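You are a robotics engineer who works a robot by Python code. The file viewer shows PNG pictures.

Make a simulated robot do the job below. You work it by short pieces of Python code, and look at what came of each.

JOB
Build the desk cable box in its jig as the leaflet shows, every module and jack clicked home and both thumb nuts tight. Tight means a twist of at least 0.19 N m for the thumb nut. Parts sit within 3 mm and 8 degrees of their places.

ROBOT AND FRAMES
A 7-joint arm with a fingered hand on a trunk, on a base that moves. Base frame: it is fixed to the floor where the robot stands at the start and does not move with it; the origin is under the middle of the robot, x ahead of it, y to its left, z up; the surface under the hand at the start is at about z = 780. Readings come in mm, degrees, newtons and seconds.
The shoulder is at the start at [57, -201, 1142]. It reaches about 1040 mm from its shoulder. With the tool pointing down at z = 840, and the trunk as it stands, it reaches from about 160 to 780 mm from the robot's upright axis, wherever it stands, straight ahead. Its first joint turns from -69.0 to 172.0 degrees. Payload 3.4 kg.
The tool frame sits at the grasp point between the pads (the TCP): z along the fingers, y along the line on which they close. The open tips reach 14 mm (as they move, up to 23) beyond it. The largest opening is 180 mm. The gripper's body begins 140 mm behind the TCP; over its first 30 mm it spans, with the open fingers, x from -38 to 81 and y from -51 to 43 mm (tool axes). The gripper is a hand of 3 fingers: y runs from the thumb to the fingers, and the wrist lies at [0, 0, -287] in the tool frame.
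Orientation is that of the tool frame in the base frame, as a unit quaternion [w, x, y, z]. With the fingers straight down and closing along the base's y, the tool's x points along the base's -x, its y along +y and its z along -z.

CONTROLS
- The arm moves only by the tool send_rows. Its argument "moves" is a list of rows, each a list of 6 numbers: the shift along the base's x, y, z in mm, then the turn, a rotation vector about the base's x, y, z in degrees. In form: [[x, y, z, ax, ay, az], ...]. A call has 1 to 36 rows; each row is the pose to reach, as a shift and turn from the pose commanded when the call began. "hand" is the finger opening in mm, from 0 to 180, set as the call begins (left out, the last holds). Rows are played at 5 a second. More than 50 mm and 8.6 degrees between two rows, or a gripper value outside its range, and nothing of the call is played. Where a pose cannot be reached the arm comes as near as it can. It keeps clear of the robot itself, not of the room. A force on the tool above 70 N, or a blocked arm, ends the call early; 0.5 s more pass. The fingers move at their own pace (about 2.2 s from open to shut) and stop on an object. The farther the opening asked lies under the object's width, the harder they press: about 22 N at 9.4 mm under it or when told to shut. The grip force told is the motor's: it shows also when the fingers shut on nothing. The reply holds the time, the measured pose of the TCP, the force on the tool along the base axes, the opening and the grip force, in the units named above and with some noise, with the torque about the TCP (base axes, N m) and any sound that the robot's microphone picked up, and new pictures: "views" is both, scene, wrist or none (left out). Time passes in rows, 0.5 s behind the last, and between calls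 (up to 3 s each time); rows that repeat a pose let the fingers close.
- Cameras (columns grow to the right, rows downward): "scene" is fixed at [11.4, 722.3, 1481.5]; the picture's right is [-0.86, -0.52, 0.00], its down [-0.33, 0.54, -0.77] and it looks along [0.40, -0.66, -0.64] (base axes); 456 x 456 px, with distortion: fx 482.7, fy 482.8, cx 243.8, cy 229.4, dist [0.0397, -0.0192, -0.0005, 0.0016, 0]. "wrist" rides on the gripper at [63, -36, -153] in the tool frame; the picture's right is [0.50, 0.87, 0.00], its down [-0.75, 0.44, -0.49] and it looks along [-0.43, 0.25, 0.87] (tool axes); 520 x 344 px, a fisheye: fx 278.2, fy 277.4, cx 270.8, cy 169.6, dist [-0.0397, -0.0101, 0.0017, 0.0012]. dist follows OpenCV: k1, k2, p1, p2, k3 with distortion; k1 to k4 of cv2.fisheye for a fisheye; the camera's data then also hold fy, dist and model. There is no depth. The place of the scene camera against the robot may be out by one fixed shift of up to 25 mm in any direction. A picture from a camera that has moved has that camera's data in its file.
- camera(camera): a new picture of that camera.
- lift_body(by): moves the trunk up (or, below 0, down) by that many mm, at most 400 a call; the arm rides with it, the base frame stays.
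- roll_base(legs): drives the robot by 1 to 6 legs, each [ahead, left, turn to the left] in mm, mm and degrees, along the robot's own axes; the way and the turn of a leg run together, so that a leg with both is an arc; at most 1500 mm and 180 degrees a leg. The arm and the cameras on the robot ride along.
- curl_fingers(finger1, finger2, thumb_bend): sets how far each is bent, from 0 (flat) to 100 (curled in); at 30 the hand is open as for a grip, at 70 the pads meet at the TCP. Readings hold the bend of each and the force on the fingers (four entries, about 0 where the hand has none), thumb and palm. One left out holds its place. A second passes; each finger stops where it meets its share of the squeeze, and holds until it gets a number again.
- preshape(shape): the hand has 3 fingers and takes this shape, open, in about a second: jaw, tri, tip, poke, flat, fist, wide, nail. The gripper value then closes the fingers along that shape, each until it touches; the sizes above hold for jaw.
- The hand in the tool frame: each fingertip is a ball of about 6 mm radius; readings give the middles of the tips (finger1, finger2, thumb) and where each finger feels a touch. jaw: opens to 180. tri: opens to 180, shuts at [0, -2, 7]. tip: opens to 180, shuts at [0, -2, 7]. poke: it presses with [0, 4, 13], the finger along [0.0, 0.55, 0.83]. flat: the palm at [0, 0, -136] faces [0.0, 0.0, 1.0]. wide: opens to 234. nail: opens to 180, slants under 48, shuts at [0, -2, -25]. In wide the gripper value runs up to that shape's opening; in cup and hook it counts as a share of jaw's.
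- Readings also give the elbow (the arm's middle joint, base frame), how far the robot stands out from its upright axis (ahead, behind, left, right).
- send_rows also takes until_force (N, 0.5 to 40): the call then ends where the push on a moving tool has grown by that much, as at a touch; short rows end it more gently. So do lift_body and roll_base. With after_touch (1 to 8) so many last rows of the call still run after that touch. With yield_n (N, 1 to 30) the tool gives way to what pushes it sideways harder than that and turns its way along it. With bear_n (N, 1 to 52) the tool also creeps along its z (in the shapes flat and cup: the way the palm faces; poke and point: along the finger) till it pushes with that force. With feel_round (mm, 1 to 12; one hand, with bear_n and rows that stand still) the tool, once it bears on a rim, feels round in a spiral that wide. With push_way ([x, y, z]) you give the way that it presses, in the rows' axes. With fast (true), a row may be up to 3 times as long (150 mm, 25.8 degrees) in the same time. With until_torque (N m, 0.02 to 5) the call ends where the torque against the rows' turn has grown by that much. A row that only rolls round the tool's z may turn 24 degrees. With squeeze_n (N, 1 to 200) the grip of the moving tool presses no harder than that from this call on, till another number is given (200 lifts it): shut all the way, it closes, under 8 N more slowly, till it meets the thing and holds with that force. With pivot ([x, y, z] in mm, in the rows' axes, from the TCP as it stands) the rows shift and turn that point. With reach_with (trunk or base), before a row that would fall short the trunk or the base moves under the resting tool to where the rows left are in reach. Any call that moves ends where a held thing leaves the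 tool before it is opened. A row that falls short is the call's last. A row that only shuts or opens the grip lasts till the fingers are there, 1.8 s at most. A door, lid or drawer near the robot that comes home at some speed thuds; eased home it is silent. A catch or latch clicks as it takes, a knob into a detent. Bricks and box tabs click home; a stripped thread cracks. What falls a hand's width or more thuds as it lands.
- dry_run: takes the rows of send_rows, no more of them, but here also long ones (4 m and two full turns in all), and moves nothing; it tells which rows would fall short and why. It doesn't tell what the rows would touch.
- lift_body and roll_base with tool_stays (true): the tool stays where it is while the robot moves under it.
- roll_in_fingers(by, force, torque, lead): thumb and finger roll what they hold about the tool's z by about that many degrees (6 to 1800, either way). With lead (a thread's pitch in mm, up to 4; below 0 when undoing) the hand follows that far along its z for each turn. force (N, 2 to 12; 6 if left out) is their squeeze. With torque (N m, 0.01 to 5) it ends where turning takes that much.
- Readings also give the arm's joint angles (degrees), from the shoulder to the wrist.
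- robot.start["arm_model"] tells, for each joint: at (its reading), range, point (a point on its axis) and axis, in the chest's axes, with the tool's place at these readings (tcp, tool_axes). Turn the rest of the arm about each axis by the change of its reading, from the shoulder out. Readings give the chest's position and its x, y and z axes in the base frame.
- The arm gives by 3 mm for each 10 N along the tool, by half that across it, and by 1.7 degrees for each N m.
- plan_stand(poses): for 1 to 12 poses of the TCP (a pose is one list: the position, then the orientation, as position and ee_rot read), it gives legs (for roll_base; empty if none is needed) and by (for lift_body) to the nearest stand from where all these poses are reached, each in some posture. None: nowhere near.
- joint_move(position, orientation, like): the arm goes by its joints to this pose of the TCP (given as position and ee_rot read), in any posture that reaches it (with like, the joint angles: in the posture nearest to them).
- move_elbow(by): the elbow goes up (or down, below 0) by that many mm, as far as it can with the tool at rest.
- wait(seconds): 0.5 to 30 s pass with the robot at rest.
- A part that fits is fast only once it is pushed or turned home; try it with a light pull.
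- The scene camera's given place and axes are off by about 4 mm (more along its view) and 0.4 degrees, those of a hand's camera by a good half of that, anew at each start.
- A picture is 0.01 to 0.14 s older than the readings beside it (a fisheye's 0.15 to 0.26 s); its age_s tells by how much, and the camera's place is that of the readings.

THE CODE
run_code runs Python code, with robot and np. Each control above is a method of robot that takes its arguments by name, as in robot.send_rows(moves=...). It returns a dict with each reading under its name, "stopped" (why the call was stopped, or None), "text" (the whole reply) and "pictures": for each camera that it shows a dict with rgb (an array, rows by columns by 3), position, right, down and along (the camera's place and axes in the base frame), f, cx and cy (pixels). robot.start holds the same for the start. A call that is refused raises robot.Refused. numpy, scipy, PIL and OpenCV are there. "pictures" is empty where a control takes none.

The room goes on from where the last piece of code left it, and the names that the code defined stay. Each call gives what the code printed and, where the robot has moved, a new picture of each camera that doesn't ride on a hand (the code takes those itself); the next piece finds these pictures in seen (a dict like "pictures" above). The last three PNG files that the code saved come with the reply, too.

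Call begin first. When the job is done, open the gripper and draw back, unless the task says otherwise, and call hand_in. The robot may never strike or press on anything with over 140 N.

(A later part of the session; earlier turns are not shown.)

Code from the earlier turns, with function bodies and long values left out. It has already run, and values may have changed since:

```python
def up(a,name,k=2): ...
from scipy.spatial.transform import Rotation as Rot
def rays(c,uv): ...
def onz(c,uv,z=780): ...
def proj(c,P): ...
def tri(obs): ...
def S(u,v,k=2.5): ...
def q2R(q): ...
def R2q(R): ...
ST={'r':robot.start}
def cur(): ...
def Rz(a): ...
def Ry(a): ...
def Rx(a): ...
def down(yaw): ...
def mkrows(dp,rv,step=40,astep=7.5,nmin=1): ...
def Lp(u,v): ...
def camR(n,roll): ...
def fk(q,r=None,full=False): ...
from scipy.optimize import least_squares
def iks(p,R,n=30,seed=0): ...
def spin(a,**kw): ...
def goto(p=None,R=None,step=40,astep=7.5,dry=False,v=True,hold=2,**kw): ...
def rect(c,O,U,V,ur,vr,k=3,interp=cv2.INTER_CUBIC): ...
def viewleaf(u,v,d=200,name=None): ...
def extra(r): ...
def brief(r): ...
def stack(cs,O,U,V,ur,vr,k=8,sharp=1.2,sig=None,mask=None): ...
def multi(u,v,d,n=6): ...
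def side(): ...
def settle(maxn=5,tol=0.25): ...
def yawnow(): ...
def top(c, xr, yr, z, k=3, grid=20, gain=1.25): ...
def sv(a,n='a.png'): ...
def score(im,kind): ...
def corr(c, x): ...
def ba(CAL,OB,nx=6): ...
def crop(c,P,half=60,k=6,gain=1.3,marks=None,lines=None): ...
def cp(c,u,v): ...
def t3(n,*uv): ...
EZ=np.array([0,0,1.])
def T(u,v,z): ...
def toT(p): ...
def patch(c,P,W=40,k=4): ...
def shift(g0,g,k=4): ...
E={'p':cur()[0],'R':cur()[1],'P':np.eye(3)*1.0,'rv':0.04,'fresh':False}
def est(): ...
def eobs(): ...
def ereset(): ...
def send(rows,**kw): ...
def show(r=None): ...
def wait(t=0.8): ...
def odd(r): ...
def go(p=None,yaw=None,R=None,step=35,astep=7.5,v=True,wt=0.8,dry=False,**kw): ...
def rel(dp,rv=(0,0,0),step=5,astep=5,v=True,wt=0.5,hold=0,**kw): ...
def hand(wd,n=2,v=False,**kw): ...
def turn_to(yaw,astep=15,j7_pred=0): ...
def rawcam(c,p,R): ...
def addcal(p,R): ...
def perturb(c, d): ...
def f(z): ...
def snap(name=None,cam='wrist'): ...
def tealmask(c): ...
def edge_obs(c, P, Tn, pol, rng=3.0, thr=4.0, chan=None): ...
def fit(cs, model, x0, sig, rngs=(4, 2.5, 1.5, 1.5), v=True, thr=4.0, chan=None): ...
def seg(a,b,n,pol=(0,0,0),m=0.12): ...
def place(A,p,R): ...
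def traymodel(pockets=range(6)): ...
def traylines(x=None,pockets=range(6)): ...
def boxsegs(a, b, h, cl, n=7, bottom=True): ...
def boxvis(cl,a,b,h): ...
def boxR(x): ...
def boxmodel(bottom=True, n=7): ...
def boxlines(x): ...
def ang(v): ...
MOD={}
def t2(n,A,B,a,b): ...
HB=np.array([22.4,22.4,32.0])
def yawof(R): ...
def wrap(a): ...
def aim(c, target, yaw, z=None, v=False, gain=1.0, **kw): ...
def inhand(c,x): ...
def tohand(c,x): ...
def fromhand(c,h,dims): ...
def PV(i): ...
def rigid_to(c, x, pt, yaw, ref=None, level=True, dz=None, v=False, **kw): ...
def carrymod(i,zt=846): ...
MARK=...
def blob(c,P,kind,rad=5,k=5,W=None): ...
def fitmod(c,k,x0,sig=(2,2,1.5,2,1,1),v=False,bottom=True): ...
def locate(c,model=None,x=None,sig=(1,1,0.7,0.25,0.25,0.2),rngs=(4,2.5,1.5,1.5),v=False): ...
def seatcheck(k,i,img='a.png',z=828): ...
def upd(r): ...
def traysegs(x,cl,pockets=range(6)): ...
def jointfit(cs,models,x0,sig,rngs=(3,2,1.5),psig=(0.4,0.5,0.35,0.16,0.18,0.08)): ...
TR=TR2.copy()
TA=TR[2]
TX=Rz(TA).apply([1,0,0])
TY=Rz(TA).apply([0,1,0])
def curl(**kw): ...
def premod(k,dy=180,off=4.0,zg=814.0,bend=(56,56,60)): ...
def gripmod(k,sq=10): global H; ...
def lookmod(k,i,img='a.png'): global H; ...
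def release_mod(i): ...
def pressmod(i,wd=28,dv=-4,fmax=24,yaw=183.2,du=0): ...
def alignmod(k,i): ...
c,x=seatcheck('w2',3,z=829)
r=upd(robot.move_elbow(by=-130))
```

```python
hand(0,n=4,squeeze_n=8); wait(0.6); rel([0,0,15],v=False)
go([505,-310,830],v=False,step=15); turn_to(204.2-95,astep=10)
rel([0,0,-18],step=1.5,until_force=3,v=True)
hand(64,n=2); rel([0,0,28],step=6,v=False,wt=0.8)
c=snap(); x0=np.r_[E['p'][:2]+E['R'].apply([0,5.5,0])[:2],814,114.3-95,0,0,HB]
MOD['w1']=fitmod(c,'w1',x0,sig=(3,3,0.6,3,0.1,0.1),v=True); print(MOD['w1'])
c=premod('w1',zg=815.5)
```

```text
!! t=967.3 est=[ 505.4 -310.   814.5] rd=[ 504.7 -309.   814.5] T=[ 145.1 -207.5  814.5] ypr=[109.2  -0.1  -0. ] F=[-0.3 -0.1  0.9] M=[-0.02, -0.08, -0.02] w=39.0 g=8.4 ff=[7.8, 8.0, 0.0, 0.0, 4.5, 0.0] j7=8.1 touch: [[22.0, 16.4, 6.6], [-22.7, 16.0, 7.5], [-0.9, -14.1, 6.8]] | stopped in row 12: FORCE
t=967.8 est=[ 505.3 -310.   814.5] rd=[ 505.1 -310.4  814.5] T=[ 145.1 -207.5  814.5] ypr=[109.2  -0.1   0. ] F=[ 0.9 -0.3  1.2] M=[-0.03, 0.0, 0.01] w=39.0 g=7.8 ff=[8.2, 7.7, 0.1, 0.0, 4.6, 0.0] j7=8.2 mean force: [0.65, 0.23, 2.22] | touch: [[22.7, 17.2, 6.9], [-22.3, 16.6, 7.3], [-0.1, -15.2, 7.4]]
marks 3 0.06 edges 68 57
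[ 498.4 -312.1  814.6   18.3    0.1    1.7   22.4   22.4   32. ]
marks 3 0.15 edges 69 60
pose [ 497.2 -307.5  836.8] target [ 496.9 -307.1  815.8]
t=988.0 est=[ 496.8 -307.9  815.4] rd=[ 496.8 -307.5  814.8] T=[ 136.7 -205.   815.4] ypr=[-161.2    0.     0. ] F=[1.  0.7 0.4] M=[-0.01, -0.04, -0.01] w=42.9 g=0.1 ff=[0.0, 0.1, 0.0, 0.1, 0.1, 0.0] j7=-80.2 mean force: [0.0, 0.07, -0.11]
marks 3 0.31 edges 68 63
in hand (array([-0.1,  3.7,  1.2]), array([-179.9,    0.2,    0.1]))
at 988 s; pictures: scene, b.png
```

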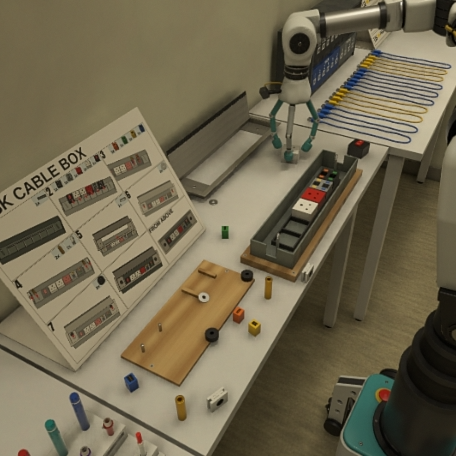

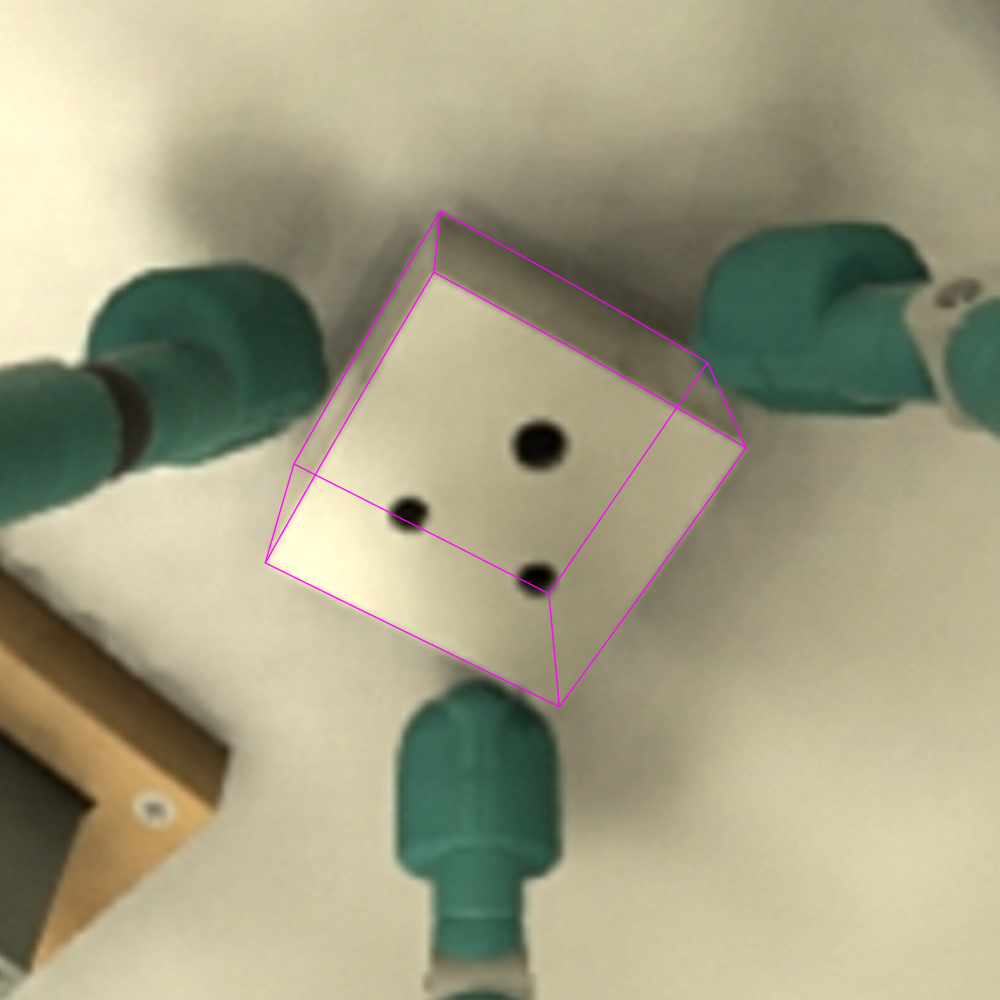

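```python
def stepdown(zmin,fz=5,ds=1.2,n=12):
    out=[]
    for j in range(n):
        if E['p'][2]<=zmin: break
        rel([0,0,-ds],step=ds,v=False,wt=0.6); rr=ST['r']; out.append((round(float(E['p'][2]),1),rr['position'][2],np.round(rr['mean force'],1).tolist()))
        if rr['mean force'][2]>fz: break
    print(out)
gripmod('w1')
carrymod(4); wait(0.8)
c,x,pk,e=alignmod('w1',4)
stepdown(830)
c,x,pk,e=lookmod('w1',4)
```

```text
t=990.2 est=[ 496.8 -307.9  815.4] rd=[ 496.8 -307.5  814.8] T=[ 136.7 -205.   815.4] ypr=[-161.2    0.     0. ] F=[ 0.4 -0.1  0.2] M=[-0.07, 0.02, -0.02] w=40.1 g=10.6 ff=[8.1, 7.8, 0.0, 0.1, 8.3, 0.1] j7=-80.2 mean force: [-0.09, -0.19, 0.32] | touch: [[22.5, 15.1, 6.4], [-22.7, 15.7, 6.7], [0.3, -15.5, 6.2]]
marks 3 0.18 edges 52 50
in hand (array([-0.2,  7.3,  0.7]), array([179.8,  -0.5,  -1.3]))
t=1005.2 est=[344.8 -29.7 846.1] rd=[344.9 -28.7 846.6] T=[  0.3  81.2 846.1] ypr=[-177.    -0.5    1.3] F=[ 0.2 -0.2 -0.8] M=[-0.02, -0.01, -0.01] w=40.1 g=10.2 ff=[10.0, 10.2, 0.0, 0.1, 4.9, 0.0] j7=-9.6 mean force: [-0.1, -0.12, -0.52] | touch: [[21.5, 15.1, 6.5], [-22.7, 16.6, 5.9], [-0.6, -15.0, 5.5]]
locate [-0.24, 0.23, 0.04, 0.02, 0.02, 0.01] 34 34 0.06
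inhand [ 0.3  7.6 -0.2] | bottom-pocket (u,v,z) [0.23, 1.41, 13.67] dyaw -0.03 tilt [0.7, -0.63]
locate [0.3, 1.34, -0.15, 0.1, 0.01, 0.05] 36 36 0.07
inhand [ 0.3  7.6 -0.2] | bottom-pocket (u,v,z) [1.62, -0.39, 3.91] dyaw 0.07 tilt [0.39, -0.45]
locate [0.02, -0.17, -1.21, -0.05, 0.03, -0.01] 40 38 0.07
inhand [ 0.3  7.6 -0.1] | bottom-pocket (u,v,z) [-0.74, -0.61, 1.63] dyaw 0.11 tilt [0.23, -0.41]
locate [0.05, -0.21, -1.18, -0.04, 0.03, -0.01] 41 38 0.05
inhand [ 0.3  7.6 -0.2] | bottom-pocket (u,v,z) [-0.75, -0.62, 1.66] dyaw 0.09 tilt [0.31, -0.37]
[(835.5, 835.8, [-0.2, 0.3, -0.3]), (834.5, 835.8, [-0.1, 0.4, -0.5]), (833.3, 834.4, [0.1, 1.6, 0.7]), (832.1, 833.4, [1.0, 2.2, 2.4]), (830.9, 832.6, [0.2, 1.5, 3.8]), (829.7, 832.1, [0.8, 1.6, 4.2])]
locate [0.49, 0.06, -1.21, -0.0, -0.02, 0.01] 40 39 0.06
inhand [-0.   7.8  0.3] | bottom-pocket (u,v,z) [0.0, 0.78, -2.83] dyaw 0.29 tilt [0.06, 0.6]
at 1022 s; pictures: scene, b.png, a.png
```

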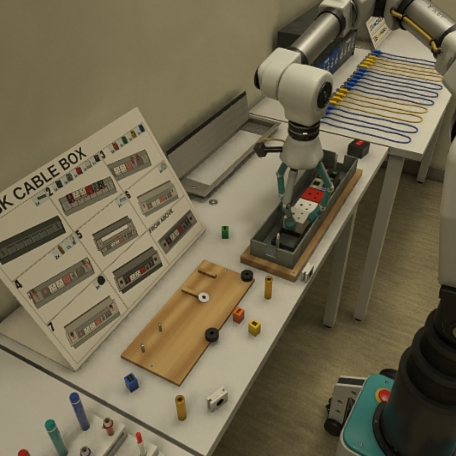

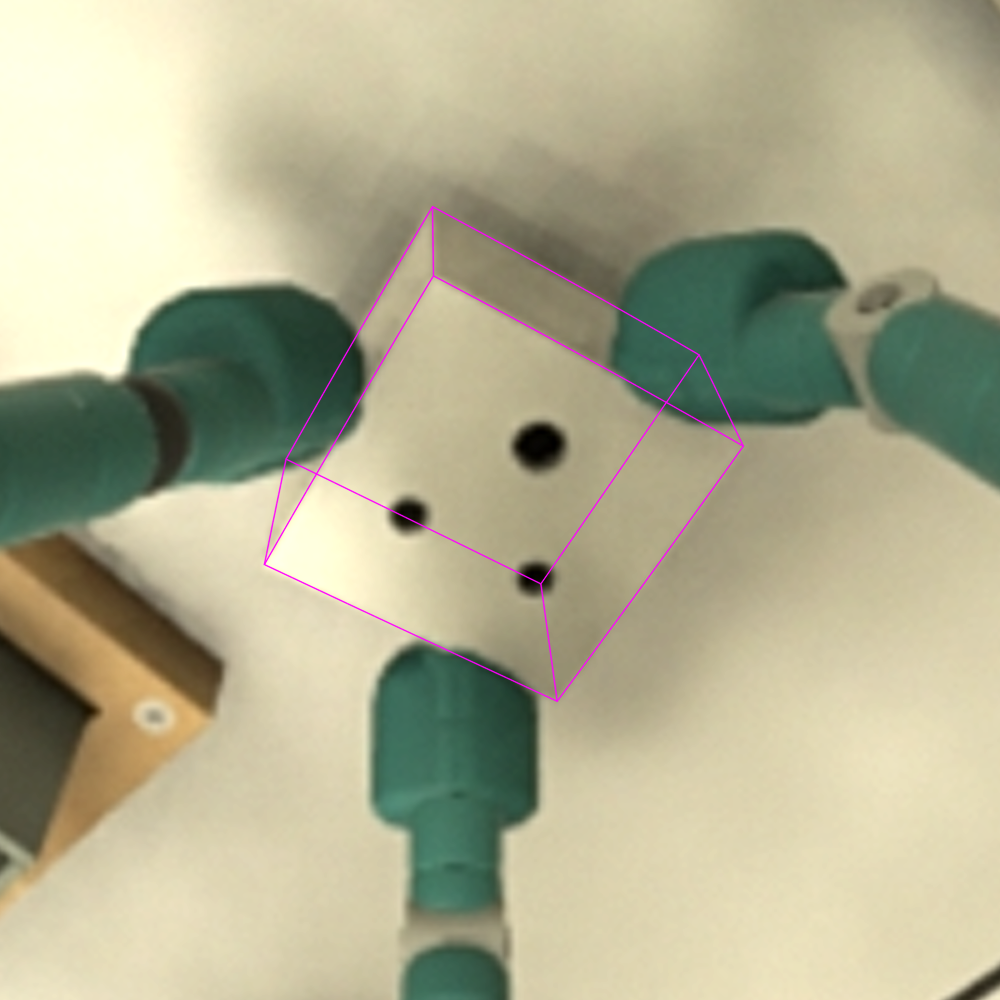

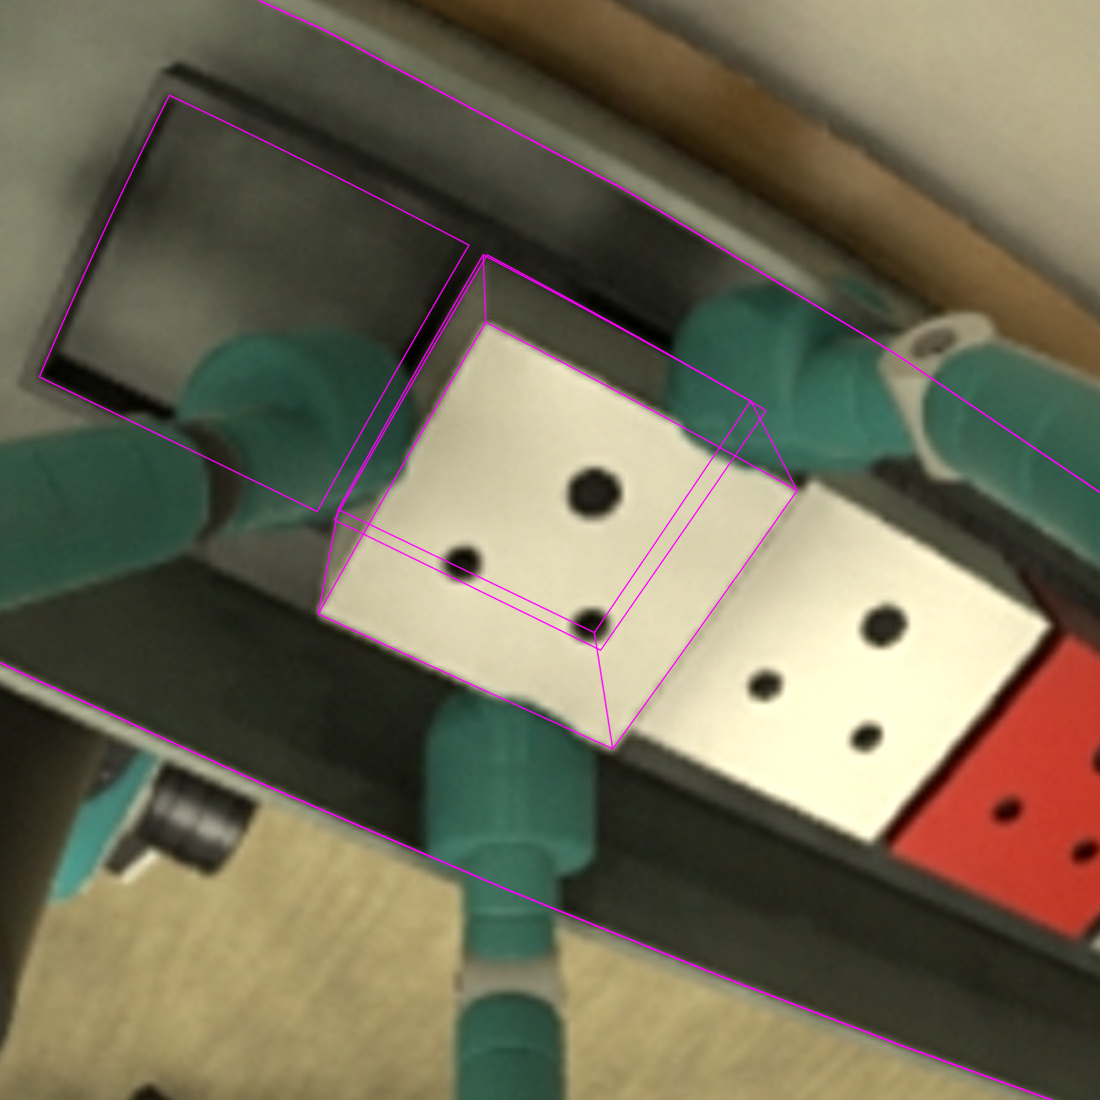

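```python
release_mod(4); wait(0.6)
c,x=seatcheck('w1',4,z=829,img=None)
if np.abs(x[4:6]).max()<3 and np.abs(toT(x[:3])[:2]-[0,PV(4)]).max()<2.2:
    pressmod(4,wd=20,dv=0)
    go([*E['p'][:2],895],v=False)
    m=MOD['sw']; go([*m[:2],895],v=False); hand(120); SV=[]
    for yw in (183,83,0):
        turn_to(yw); go([*m[:2],870],yw,v=False,wt=1.2); SV.append(snap())
    MOD['sw']=fit(SV,boxmodel(),MOD['sw'],[3,3,1,3,0,0,1,1,0],thr=6)
    RK=fit(SV,boxmodel(),np.r_[MOD['sw'][:3]+[0,0,3],MOD['sw'][3:6],13,7.5,3],[2,2,3,2,0,0,2,2,0],thr=10,chan=[1,-0.5,-0.5])
    sv(np.hstack([crop(c,m[:3],45,5,lines=boxlines(RK)[:1]+boxlines(MOD['sw'])) for c in SV]),'a.png')
```

```text
t=1024.3 est=[344.3 -30.6 829.7] rd=[345.5 -28.8 832.6] T=[ -0.3  80.4 829.7] ypr=[-177.2    0.2    0.7] F=[0.8 1.9 5. ] M=[-0.13, 0.0, 0.03] w=57.9 g=0.0 ff=[6.5, 7.4, 0.0, 0.1, 0.0, 0.0] j7=-8.9 mean force: [0.16, 1.09, 1.86] | touch: [[43.3, 23.9, -4.6], [-45.9, 24.5, -5.4], -]
locate [0.14, 0.28, 0.05, -0.0, -0.01, -0.04] 33 33 0.07
marks 3 0.22 edges 45 45
top (u,v,z) [0.63, 0.26, 832.51] ypr [3.13, 0.77, 0.99]
!! t=1034.1 est=[344.9 -37.2 842.2] rd=[344.9 -37.6 842.2] T=[ -0.1  73.7 842.2] ypr=[-176.8    0.     0. ] F=[-0.7 -0.6  0.3] M=[-0.01, -0.03, 0.01] w=19.5 g=0.0 ff=[0.1, 0.1, 0.0, 0.0, 0.0, 0.0] j7=-10.6 stopped in row 7: FORCE
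>>> 1043.1 heard: snap
!! t=1043.1 est=[344.9 -37.2 831.8] rd=[345.2 -35.9 837.5] T=[ -0.   73.7 831.8] ypr=[-176.8    0.     0. ] F=[ 1.7 -1.5 11. ] M=[-0.07, -0.06, 0.0] w=19.4 g=0.0 ff=[5.2, 3.7, 0.0, 0.1, 2.8, 0.0] j7=-10.1 touch: [[13.3, 9.0, 14.2], [-12.6, 9.3, 14.2], [0.3, -18.5, 15.2]] | heard: snap
[(842.3, 842.4, 0.3), (840.8, 840.1, 4.16), (839.3, 841.1, 6.49), (837.8, 840.3, 9.13), (836.3, 840.7, 11.64), (834.8, 840.6, 13.22), (833.3, 837.6, 14.47), (831.8, 837.0, 11.15), (830.3, 835.0, 13.23), (828.8, 835.1, 17.25), (827.3, 835.1, 19.56), (825.8, 834.9, 22.1), (824.3, 835.0, 25.02)]
fit [350.88, -435.01, 814.05, -97.2, 0.0, 0.0, 22.25, 22.25, 32.0] n 132 of 137 inl 98 med 0.2
fit [350.89, -434.22, 813.54, -97.02, 0.0, 0.0, 13.5, 8.53, 3.0] n 40 of 42 inl 40 med 0.07
at 1071 s; pictures: scene, a.png
```

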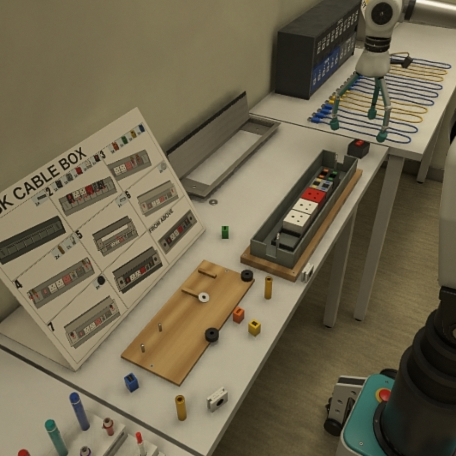

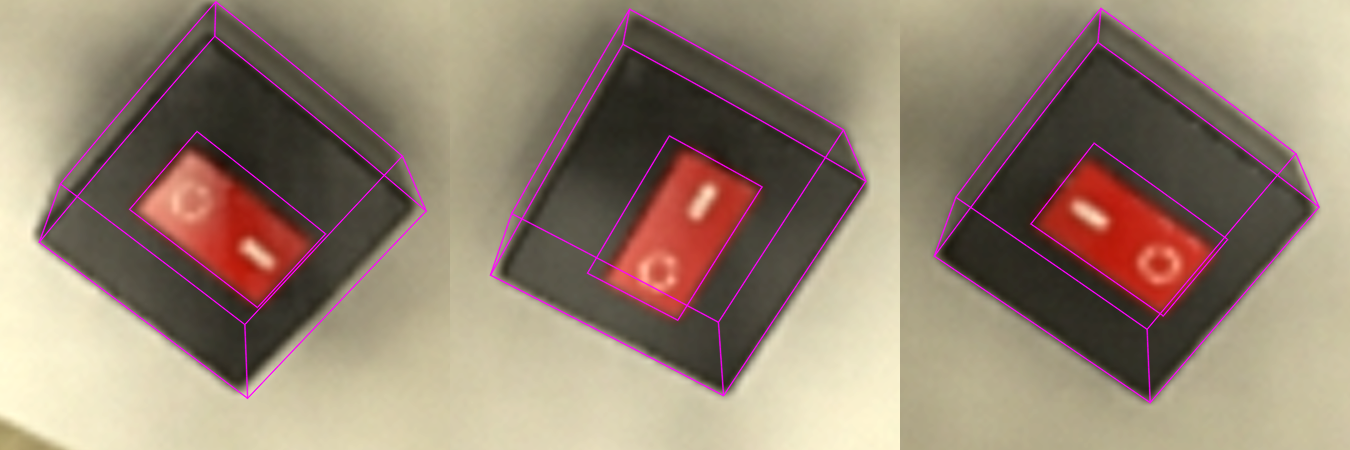

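```python
MOD['sw'][6:9]=HB; print(ST['r']['joint angles'])
go([*E['p'][:2],890],v=False); hand(62,n=1)
turn_to(130); turn_to(250); print(ST['r']['joint angles'])
```

```text
[105.0, 97.4, -89.0, 110.5, -88.5, 97.0, 103.0]
[91.4, 97.3, -73.7, 110.1, -86.2, 98.0, -146.7]
at 1080 s; pictures: scene
```

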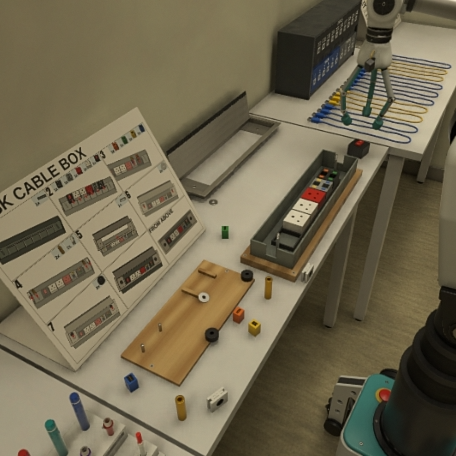

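```python
c=premod('sw',dy=0,zg=816.5)
```

```text
marks 0  edges 74 70
pose [ 347.4 -433.4  836.8] target [ 346.9 -433.3  812.5]
t=1092.4 est=[ 346.5 -434.4  816.5] rd=[ 346.6 -433.8  816.4] T=[ -20.4 -323.   816.5] ypr=[-97.1   0.   -0. ] F=[0.1 0.2 0.4] M=[-0.01, 0.03, 0.02] w=42.3 g=0.1 ff=[0.1, 0.1, 0.0, 0.0, 0.1, 0.0] j7=-159.9 mean force: [0.05, 0.16, -0.03]
marks 0  edges 76 73
in hand (array([0.3, 3.4, 5. ]), array([ 0. , -1. , -0.3]))
at 1092 s; pictures: scene, b.png
```

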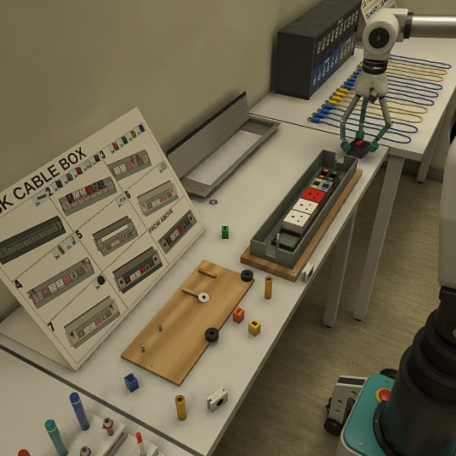

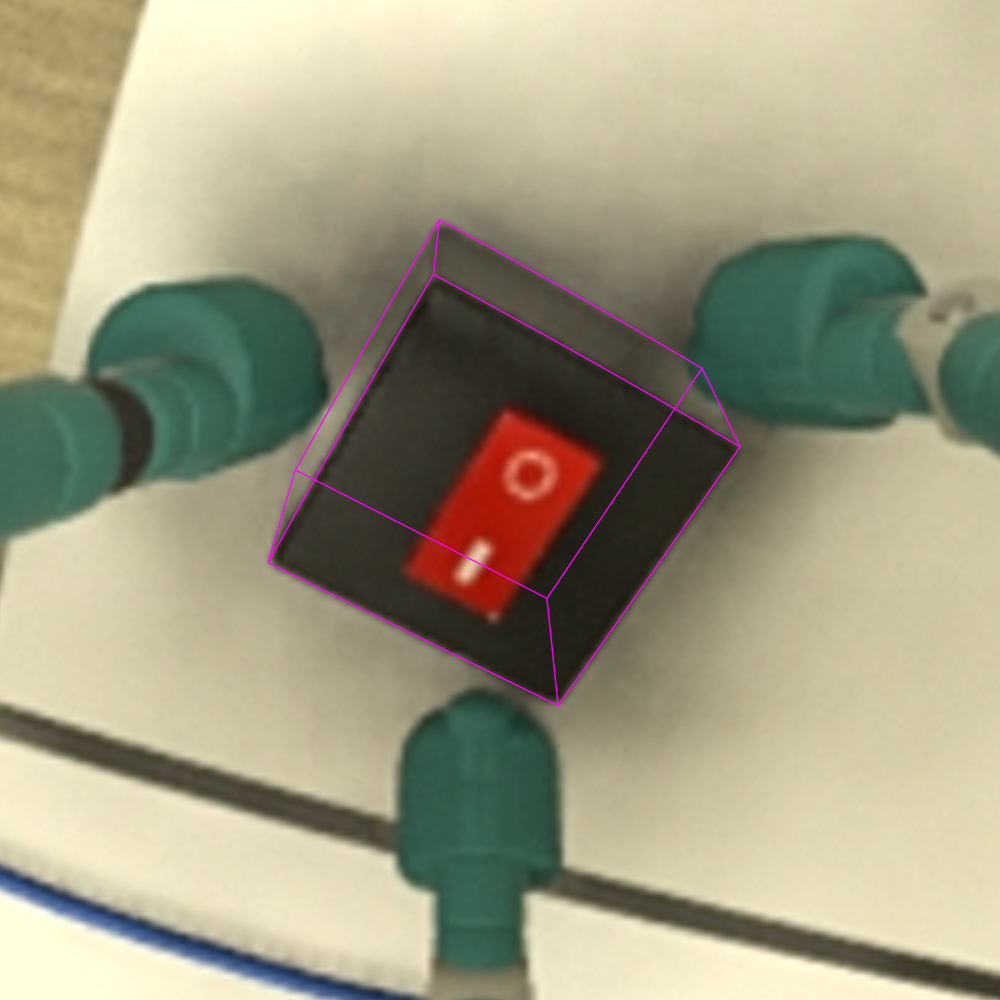

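```python
rel([0,0,-1],step=1,v=True)
hand(0,n=4,squeeze_n=10); wait(0.8); show()
c=snap(); print(c['pose'][0])
HS=np.array([22.1,22.1,32])
x=fitmod(c,'sw',np.r_[MOD['sw'][:2],813.8,MOD['sw'][3],0,0,HS],sig=(3,3,0.2,3,0.3,0.3),v=True); H=tohand(c,x); print('in hand',inhand(c,x))
rel([0,0,20],step=4,v=False,wt=0.8); show()
c=snap(); x=fitmod(c,'sw',fromhand(c,H,HS),sig=(2,2,0.7,2,1,1),v=True); H=tohand(c,x); print('in hand',inhand(c,x))
sv(crop(c,x[:3],100,5,lines=boxlines(x)),'b.png')
```

```text
t=1093.2 est=[ 346.5 -434.3  815.5] rd=[ 346.4 -433.2  815.9] T=[ -20.4 -322.9  815.5] ypr=[-97.1   0.   -0. ] F=[ 0.1 -0.3  0. ] M=[0.02, 0.0, -0.02] w=42.3 g=0.0 ff=[0.0, 0.0, 0.1, 0.0, 0.0, 0.0] j7=-159.8 mean force: [0.37, -0.18, 0.05]
t=1095.6 est=[ 346.5 -434.3  815.5] rd=[ 346.6 -434.4  814.9] T=[ -20.4 -322.9  815.5] ypr=[-97.1   0.   -0. ] F=[ 0.9 -0.4 -0.6] M=[0.01, 0.02, 0.01] w=40.3 g=9.4 ff=[8.3, 8.3, 0.0, 0.1, 7.8, 0.0] j7=-159.8 mean force: [-0.12, 0.09, -0.28] | touch: [[21.3, 15.0, 6.6], [-23.1, 15.7, 6.4], [-0.1, -16.0, 5.7]]
[ 347.  -434.1  817.3]
marks 0  edges 53 51
in hand (array([0.3, 6.5, 1.8]), array([ 0.4, -1.2,  0.7]))
t=1097.9 est=[ 346.5 -434.3  835.6] rd=[ 346.  -433.8  836.2] T=[ -20.4 -322.8  835.6] ypr=[-97.2   0.   -0. ] F=[ 0.7  0.1 -0.3] M=[0.0, 0.0, -0.05] w=40.9 g=9.7 ff=[9.9, 9.6, 0.0, 0.0, 6.7, 0.0] j7=-159.8 mean force: [0.0, -0.12, -0.05] | touch: [[22.5, 15.6, 6.9], [-22.2, 15.6, 7.4], [0.4, -14.7, 6.6]]
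marks 0  edges 54 50
in hand (array([0.5, 7.1, 1.7]), array([-0.1, -1.6,  0.8]))
at 1098 s; pictures: scene, b.png
```

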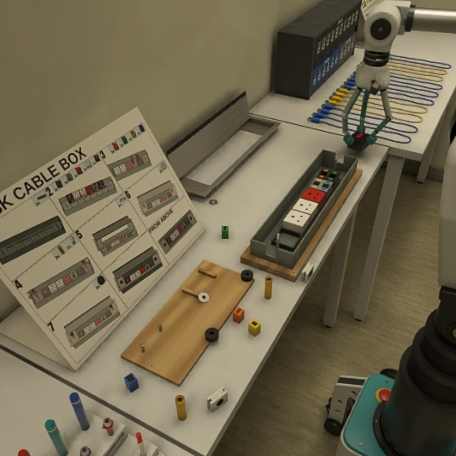

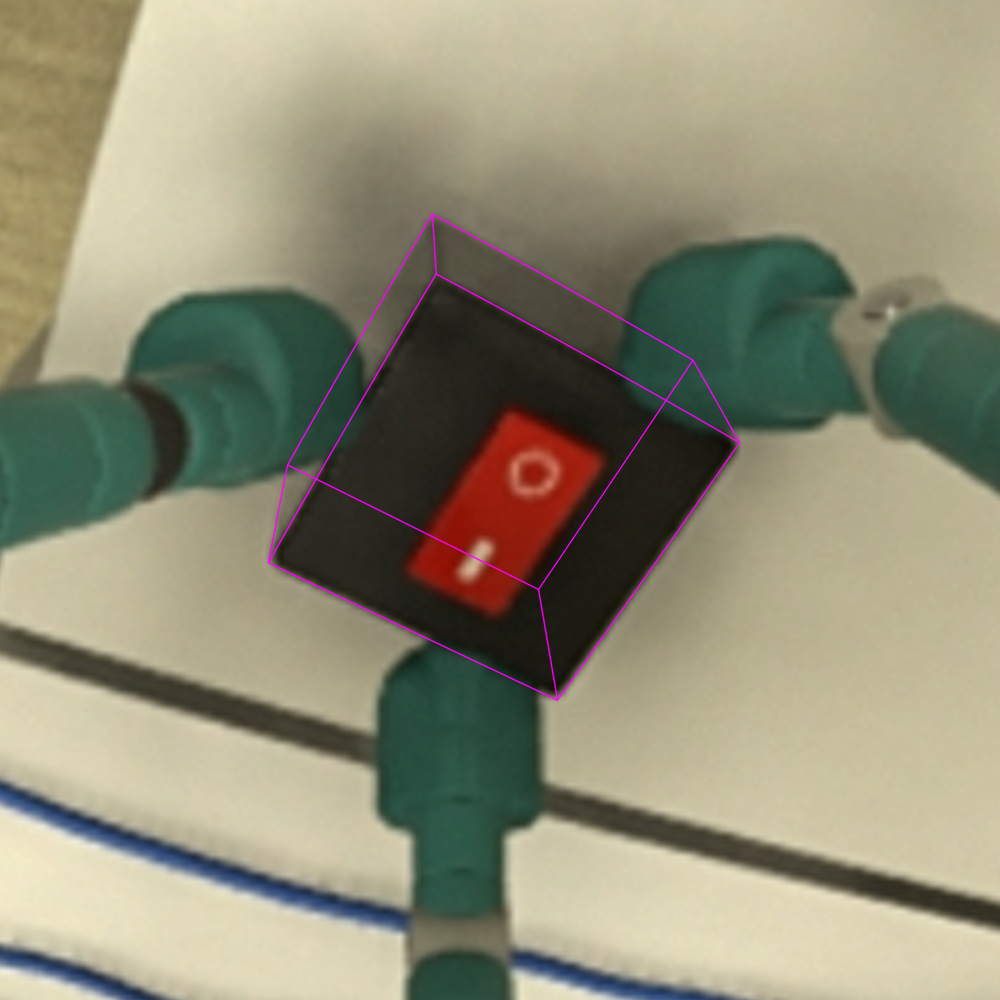

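```python
go([*E['p'][:2],900],v=False,step=15); go([470,-330,900],v=False,step=25); turn_to(130,astep=10)
def roll(legs):
    r=upd(robot.roll_base(legs=legs)); ereset(); wait(1.0); print(r['robot x, y, heading'],r['stopped']); show()
roll([[0,150,0]])
go([470,-100,900],v=False,step=25); turn_to(20,astep=10); show()
c=snap(); x=fitmod(c,'sw',fromhand(c,H,HS),sig=(2,2,0.7,2,1,1),v=True); H=tohand(c,x); print('in hand',inhand(c,x))
sv(crop(c,x[:3],100,5,lines=boxlines(x)),'b.png')
```

```text
estimator off [ 1.  14.3  5.4]
[-37.6, 187.7, 0.0] None
t=1111.0 est=[ 467.9 -186.7  899. ] rd=[ 467.9 -186.3  899.2] T=[114.5 -82.4 899. ] ypr=[129.9   0.2  -0. ] F=[-0.1  0.1 -1.5] M=[-0.03, -0.02, 0.02] w=38.7 g=9.6 ff=[10.3, 10.1, 0.0, 0.1, 4.3, 0.0] j7=-11.6 mean force: [-0.01, -0.13, -0.19] | touch: [[21.5, 16.1, 6.6], [-23.1, 16.3, 7.5], [-0.5, -15.1, 7.1]]
estimator off [ 0.6 -8.2 -2. ]
t=1116.7 est=[ 470.6 -106.2  898.4] rd=[ 470.6 -104.5  898.7] T=[121.6  -2.1 898.4] ypr=[20. -0. -0.] F=[-0.2  0.4  1.3] M=[0.05, 0.02, 0.0] w=38.8 g=9.9 ff=[10.6, 10.4, 0.0, 0.0, 4.0, 0.0] j7=110.2 mean force: [-0.16, 0.2, -0.6] | touch: [[21.4, 15.3, 7.6], [-22.9, 14.9, 7.9], [-0.3, -14.1, 7.5]]
marks 0  edges 57 54
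in hand (array([0.3, 7.9, 1.8]), array([ 0.4, -1.7, -0.2]))
at 1117 s; pictures: scene, b.png
```

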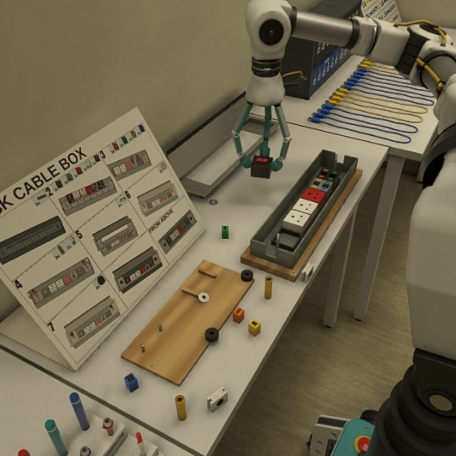

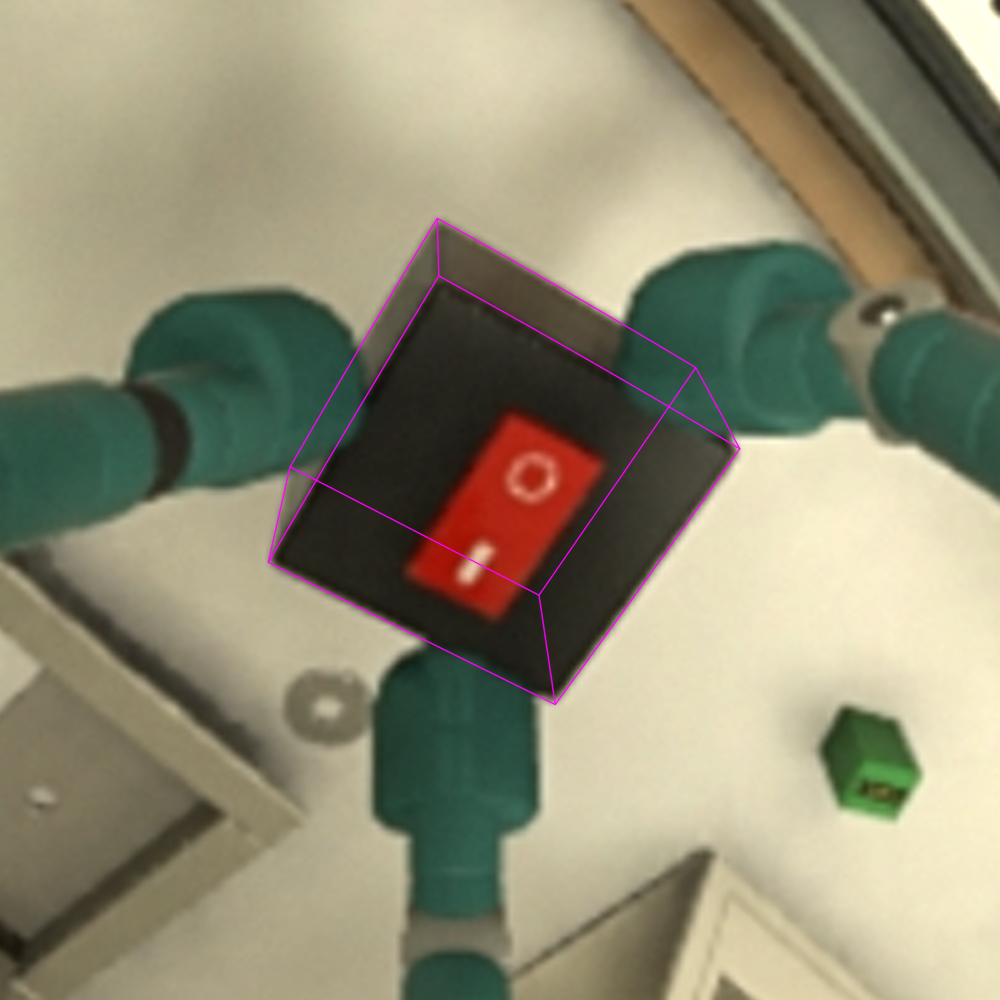

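```python
SEATED={'black':0,'gray':1,'red':2,'w2':3,'w1':4}
SOFF={k:np.zeros(3) for k in ('black','gray','red','w2','w1','sw')}
ZT=822.6
def seatpts():
    out=[]
    for k,i in SEATED.items():
        for m,kd in MARK[k]:
            q=Rz(SOFF[k][2]).apply([*m,0]); out.append((T(q[0]+SOFF[k][0],PV(i)+q[1]+SOFF[k][1],ZT),kd,k))
    return out
def locate2(c,pockets=(),sig=(1.0,1.0,0.6,0.18,0.18,0.1),v=True,skip=(),wp=1.0,maxd=150):
    model=traymodel(pockets); A=model(TR,c,TR); d=np.zeros(6); sig=np.array(sig)
    pts=[(P,blob(c,P,kd,rad=5)) for P,kd,k in seatpts() if k not in skip and np.linalg.norm((P-c['position'])[:2])<maxd]
    pts=[p for p in pts if p[1] is not None and tealmask(c)[int(p[1][1])-5:int(p[1][1])+6,int(p[1][0])-5:int(p[1][0])+6].sum()==0]
    for rg in (4,2.5,1.5,1.5):
        ob=edge_obs(perturb(c,d),*A,rng=rg)
        def f(z):
            cc=perturb(c,z)
            return np.r_[np.sum((proj(cc,A[0])-ob[0])*ob[1],1)[ob[2]],(wp*(proj(cc,[p[0] for p in pts])-[p[1] for p in pts])).ravel() if pts else [],0.4*z/sig]
        o=least_squares(f,d,loss='cauchy',f_scale=max(0.4,rg/4)); d=o.x
    n=ob[2].sum(); e=o.fun[:n]; ep=o.fun[n:-6]
    if v: print('locate',np.round(d,2).tolist(),'edges',n,(np.abs(e)<0.6).sum(),'pts',len(pts),np.round(np.median(np.abs(ep)),2) if pts else '')
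    c2=perturb(c,d); Rr=Rot.from_rotvec(np.radians(d[3:])); o_=c['position']+170*c['along']; p,R=c['pose']
    c2['pose']=(o_+Rr.apply(p-o_)+d[:3],Rr*R); return c2
HSW=(H[0].copy(),H[1])
BOT=H[0]+H[1].apply([0,0,-32]); print('bottom in hand',BOT)
def looksw(img='a.png'):
    global H
    c=locate2(snap()); x=fitmod(c,'sw',fromhand(c,HSW,HS),sig=(0.5,0.7,0.5,0.5,0.5,0.5),v=True)
    pk=T(0,PV(5),TR[4]); b=x[:3]+boxR(x).apply([0,0,-32]); e=toT(b)-toT(pk)
    print('inhand',inhand(c,x)[0],'| bottom-pocket (u,v,z)',np.round(e,2).tolist(),'rigid',np.round(toT(c['pose'][0]+c['pose'][1].apply(BOT))-toT(pk),2).tolist(),'dyaw',round(wrap(x[3]-TA),2),'tilt',np.round(x[4:6],2).tolist())
    if img: sv(crop(c,x[:3],110,5,lines=boxlines(x)+traylines(pockets=[5]),gain=1.7),img)
    return c,x,pk,e
p=T(0,PV(5),0)-down(TA).apply(BOT)
go([*p[:2],900],TA,v=False,step=25,wt=1.5); go([*p[:2],852],TA,step=8,until_force=2.5,wt=1.5)
c,x,pk,e=looksw()
```

```text
bottom in hand [-0.6  8.  33.8]
t=1124.4 est=[342.8   4.4 852.1] rd=[344.9   6.1 852.3] T=[  0.1 115.4 852.1] ypr=[ 3.2  0.  -0. ] F=[-0.3 -0.1  0.2] M=[-0.02, -0.02, 0.0] w=38.2 g=10.1 ff=[10.6, 10.4, 0.0, 0.0, 3.6, 0.0] j7=156.3 mean force: [-0.22, -0.15, -0.31] | touch: [[21.3, 15.9, 7.2], [-23.1, 16.4, 6.8], [-0.4, -13.9, 7.3]]
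locate [-0.3, -1.16, 0.19, 1.6, 1.7, 1.07] edges 35 33 pts 9 1.17
marks 0  edges 41 40
inhand [0.5 7.8 1.5] | bottom-pocket (u,v,z) [-0.79, 0.88, 17.55] rigid [-0.57, 1.05, 17.25] dyaw 0.72 tilt [0.02, 1.74]
at 1124 s; pictures: scene, a.png
```

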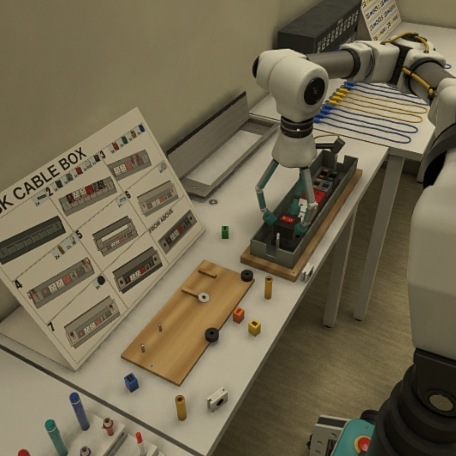

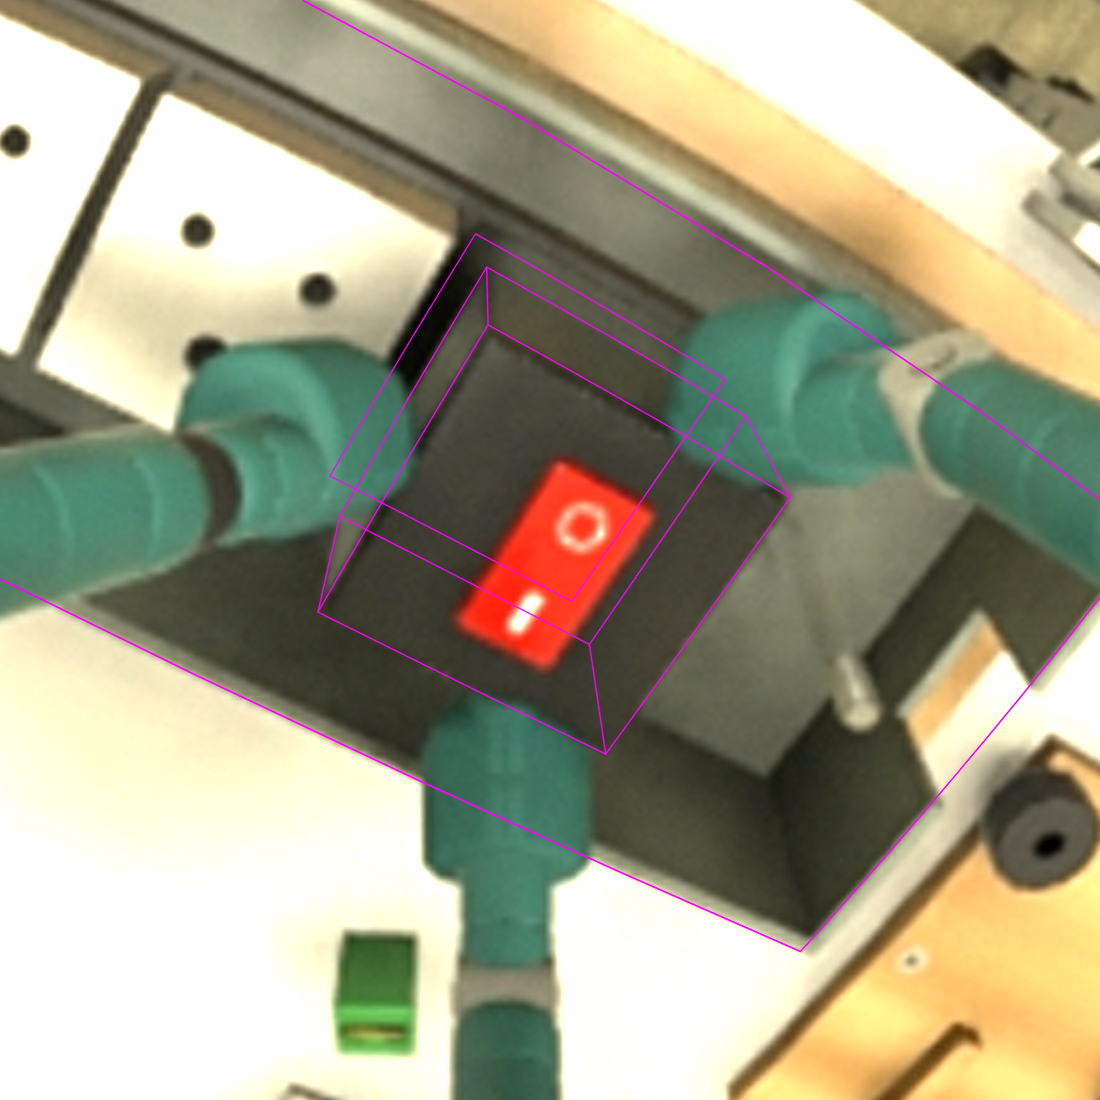

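```python
c0=snap()
for P,kd,k in seatpts():
    uv=blob(c0,P,kd,rad=6)
    if uv is not None: print(k,np.round(toT(onz(c0,uv,ZT))-toT(P),1))
sv(crop(c0,T(0,100,830),130,4,lines=traylines(pockets=[5]),marks=[p[0] for p in seatpts()],gain=1.5),'a.png')
```

```text
black [-0.9  0.1  0. ]
black [-0.7  0.2  0. ]
black [-0.9  0.1  0. ]
gray [-1.2  0.1  0. ]
gray [-0.5  0.1  0. ]
gray [-1.2 -0.2  0. ]
gray [-0.8 -0.2  0. ]
red [-0.7 -0.3  0. ]
red [-0.8 -0.3  0. ]
red [-0.8 -0.3  0. ]
w2 [-0.9 -0.5  0. ]
w2 [-0.9 -0.5  0. ]
w2 [-0.8 -0.4  0. ]
w1 [-0.9 -0.7  0. ]
w1 [-0.8 -0.7  0. ]
at 1124 s; pictures: a.png
```

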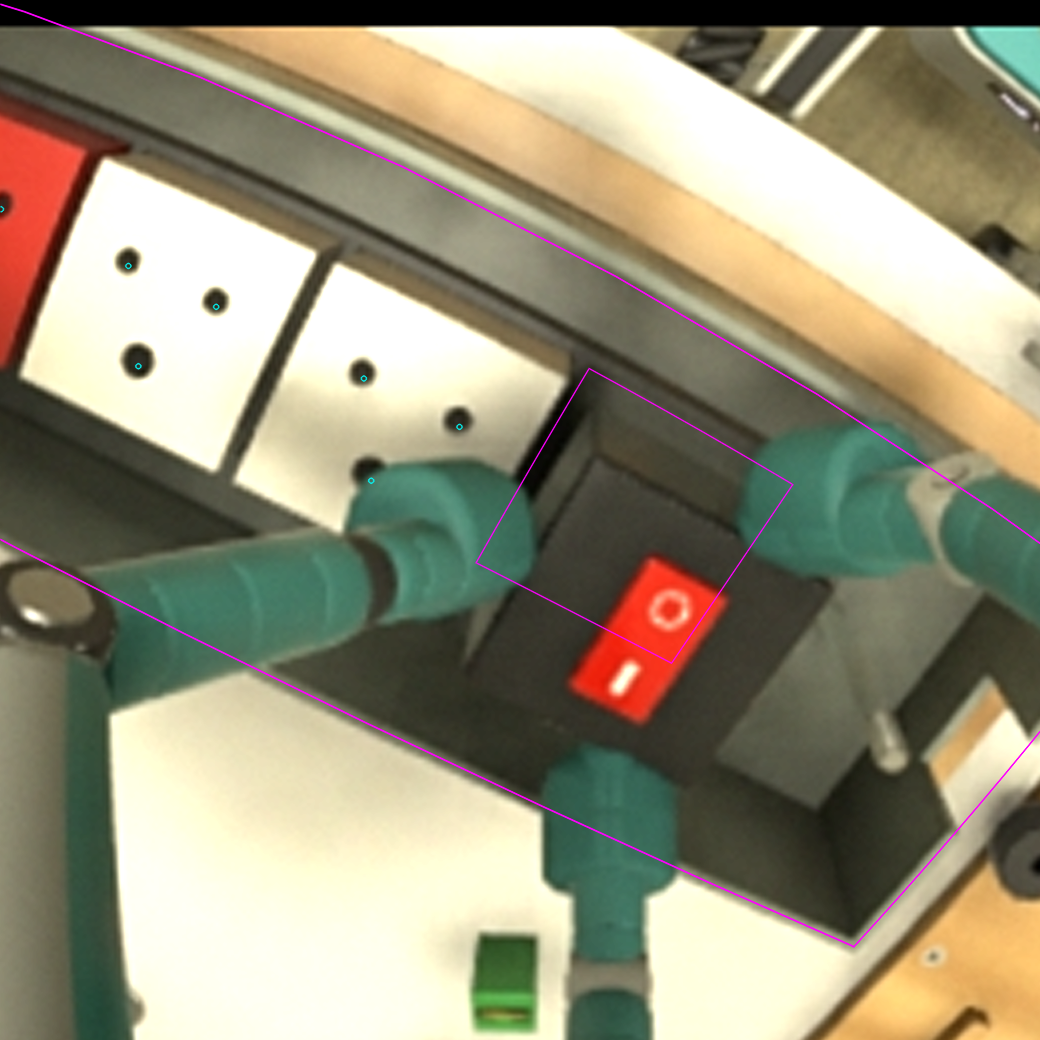

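```python
PITCH=49.0; TR[9]=49.0
def locate2(c,pockets=(),sig=(1.0,1.0,0.6,0.18,0.18,0.1),v=True,skip=(),wp=2.0,maxd=170,rngs=(0,1.2,1.2)):
    model=traymodel(pockets); A=model(TR,c,TR); d=np.zeros(6); sig=np.array(sig)
    pts=[(P,blob(c,P,kd,rad=5)) for P,kd,k in seatpts() if k not in skip and np.linalg.norm((P-c['position'])[:2])<maxd]
    pts=[p for p in pts if p[1] is not None and tealmask(c)[int(p[1][1])-6:int(p[1][1])+7,int(p[1][0])-6:int(p[1][0])+7].sum()==0]
    for rg in rngs:
        ob=edge_obs(perturb(c,d),*A,rng=rg) if rg else None
        def f(z):
            cc=perturb(c,z)
            return np.r_[0.6*np.sum((proj(cc,A[0])-ob[0])*ob[1],1)[ob[2]] if ob else [],(wp*(proj(cc,[p[0] for p in pts])-[p[1] for p in pts])).ravel() if pts else [],0.4*z/sig]
        o=least_squares(f,d,loss='cauchy' if rg else 'soft_l1',f_scale=0.4); d=o.x
    n=ob[2].sum() if ob else 0; e=o.fun[:n]/0.6; ep=o.fun[n:-6]/wp
    if v: print('locate',np.round(d,2).tolist(),'edges',n,(np.abs(e)<0.6).sum(),'pts',len(pts),np.round(np.median(np.abs(ep)),2) if pts else '')
    c2=perturb(c,d); Rr=Rot.from_rotvec(np.radians(d[3:])); o_=c['position']+170*c['along']; p,R=c['pose']
    c2['pose']=(o_+Rr.apply(p-o_)+d[:3],Rr*R); return c2
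c,x,pk,e=looksw()
rel(-e[0]*TX-e[1]*TY+(6-e[2])*EZ,(0,0,-wrap(x[3]-TA)),step=2,until_force=3,wt=1.2,v=False)
c,x,pk,e=looksw()
```

```text
locate [0.45, 0.56, 1.0, 0.13, -0.11, 0.05] edges 35 34 pts 10 0.08
marks 0  edges 39 38
inhand [0.6 7.8 1.5] | bottom-pocket (u,v,z) [1.37, 1.92, 18.0] rigid [1.64, 2.07, 17.7] dyaw -0.3 tilt [-1.68, 0.19]
locate [-0.11, -0.44, -1.07, 0.05, -0.08, 0.04] edges 36 36 pts 9 0.08
marks 0  edges 46 40
inhand [ 1.7  7.1 -1.6] | bottom-pocket (u,v,z) [-6.06, -2.79, 9.68] rigid [-0.38, 0.11, 5.99] dyaw 2.04 tilt [6.24, -3.35]
at 1128 s; pictures: scene, a.png
```

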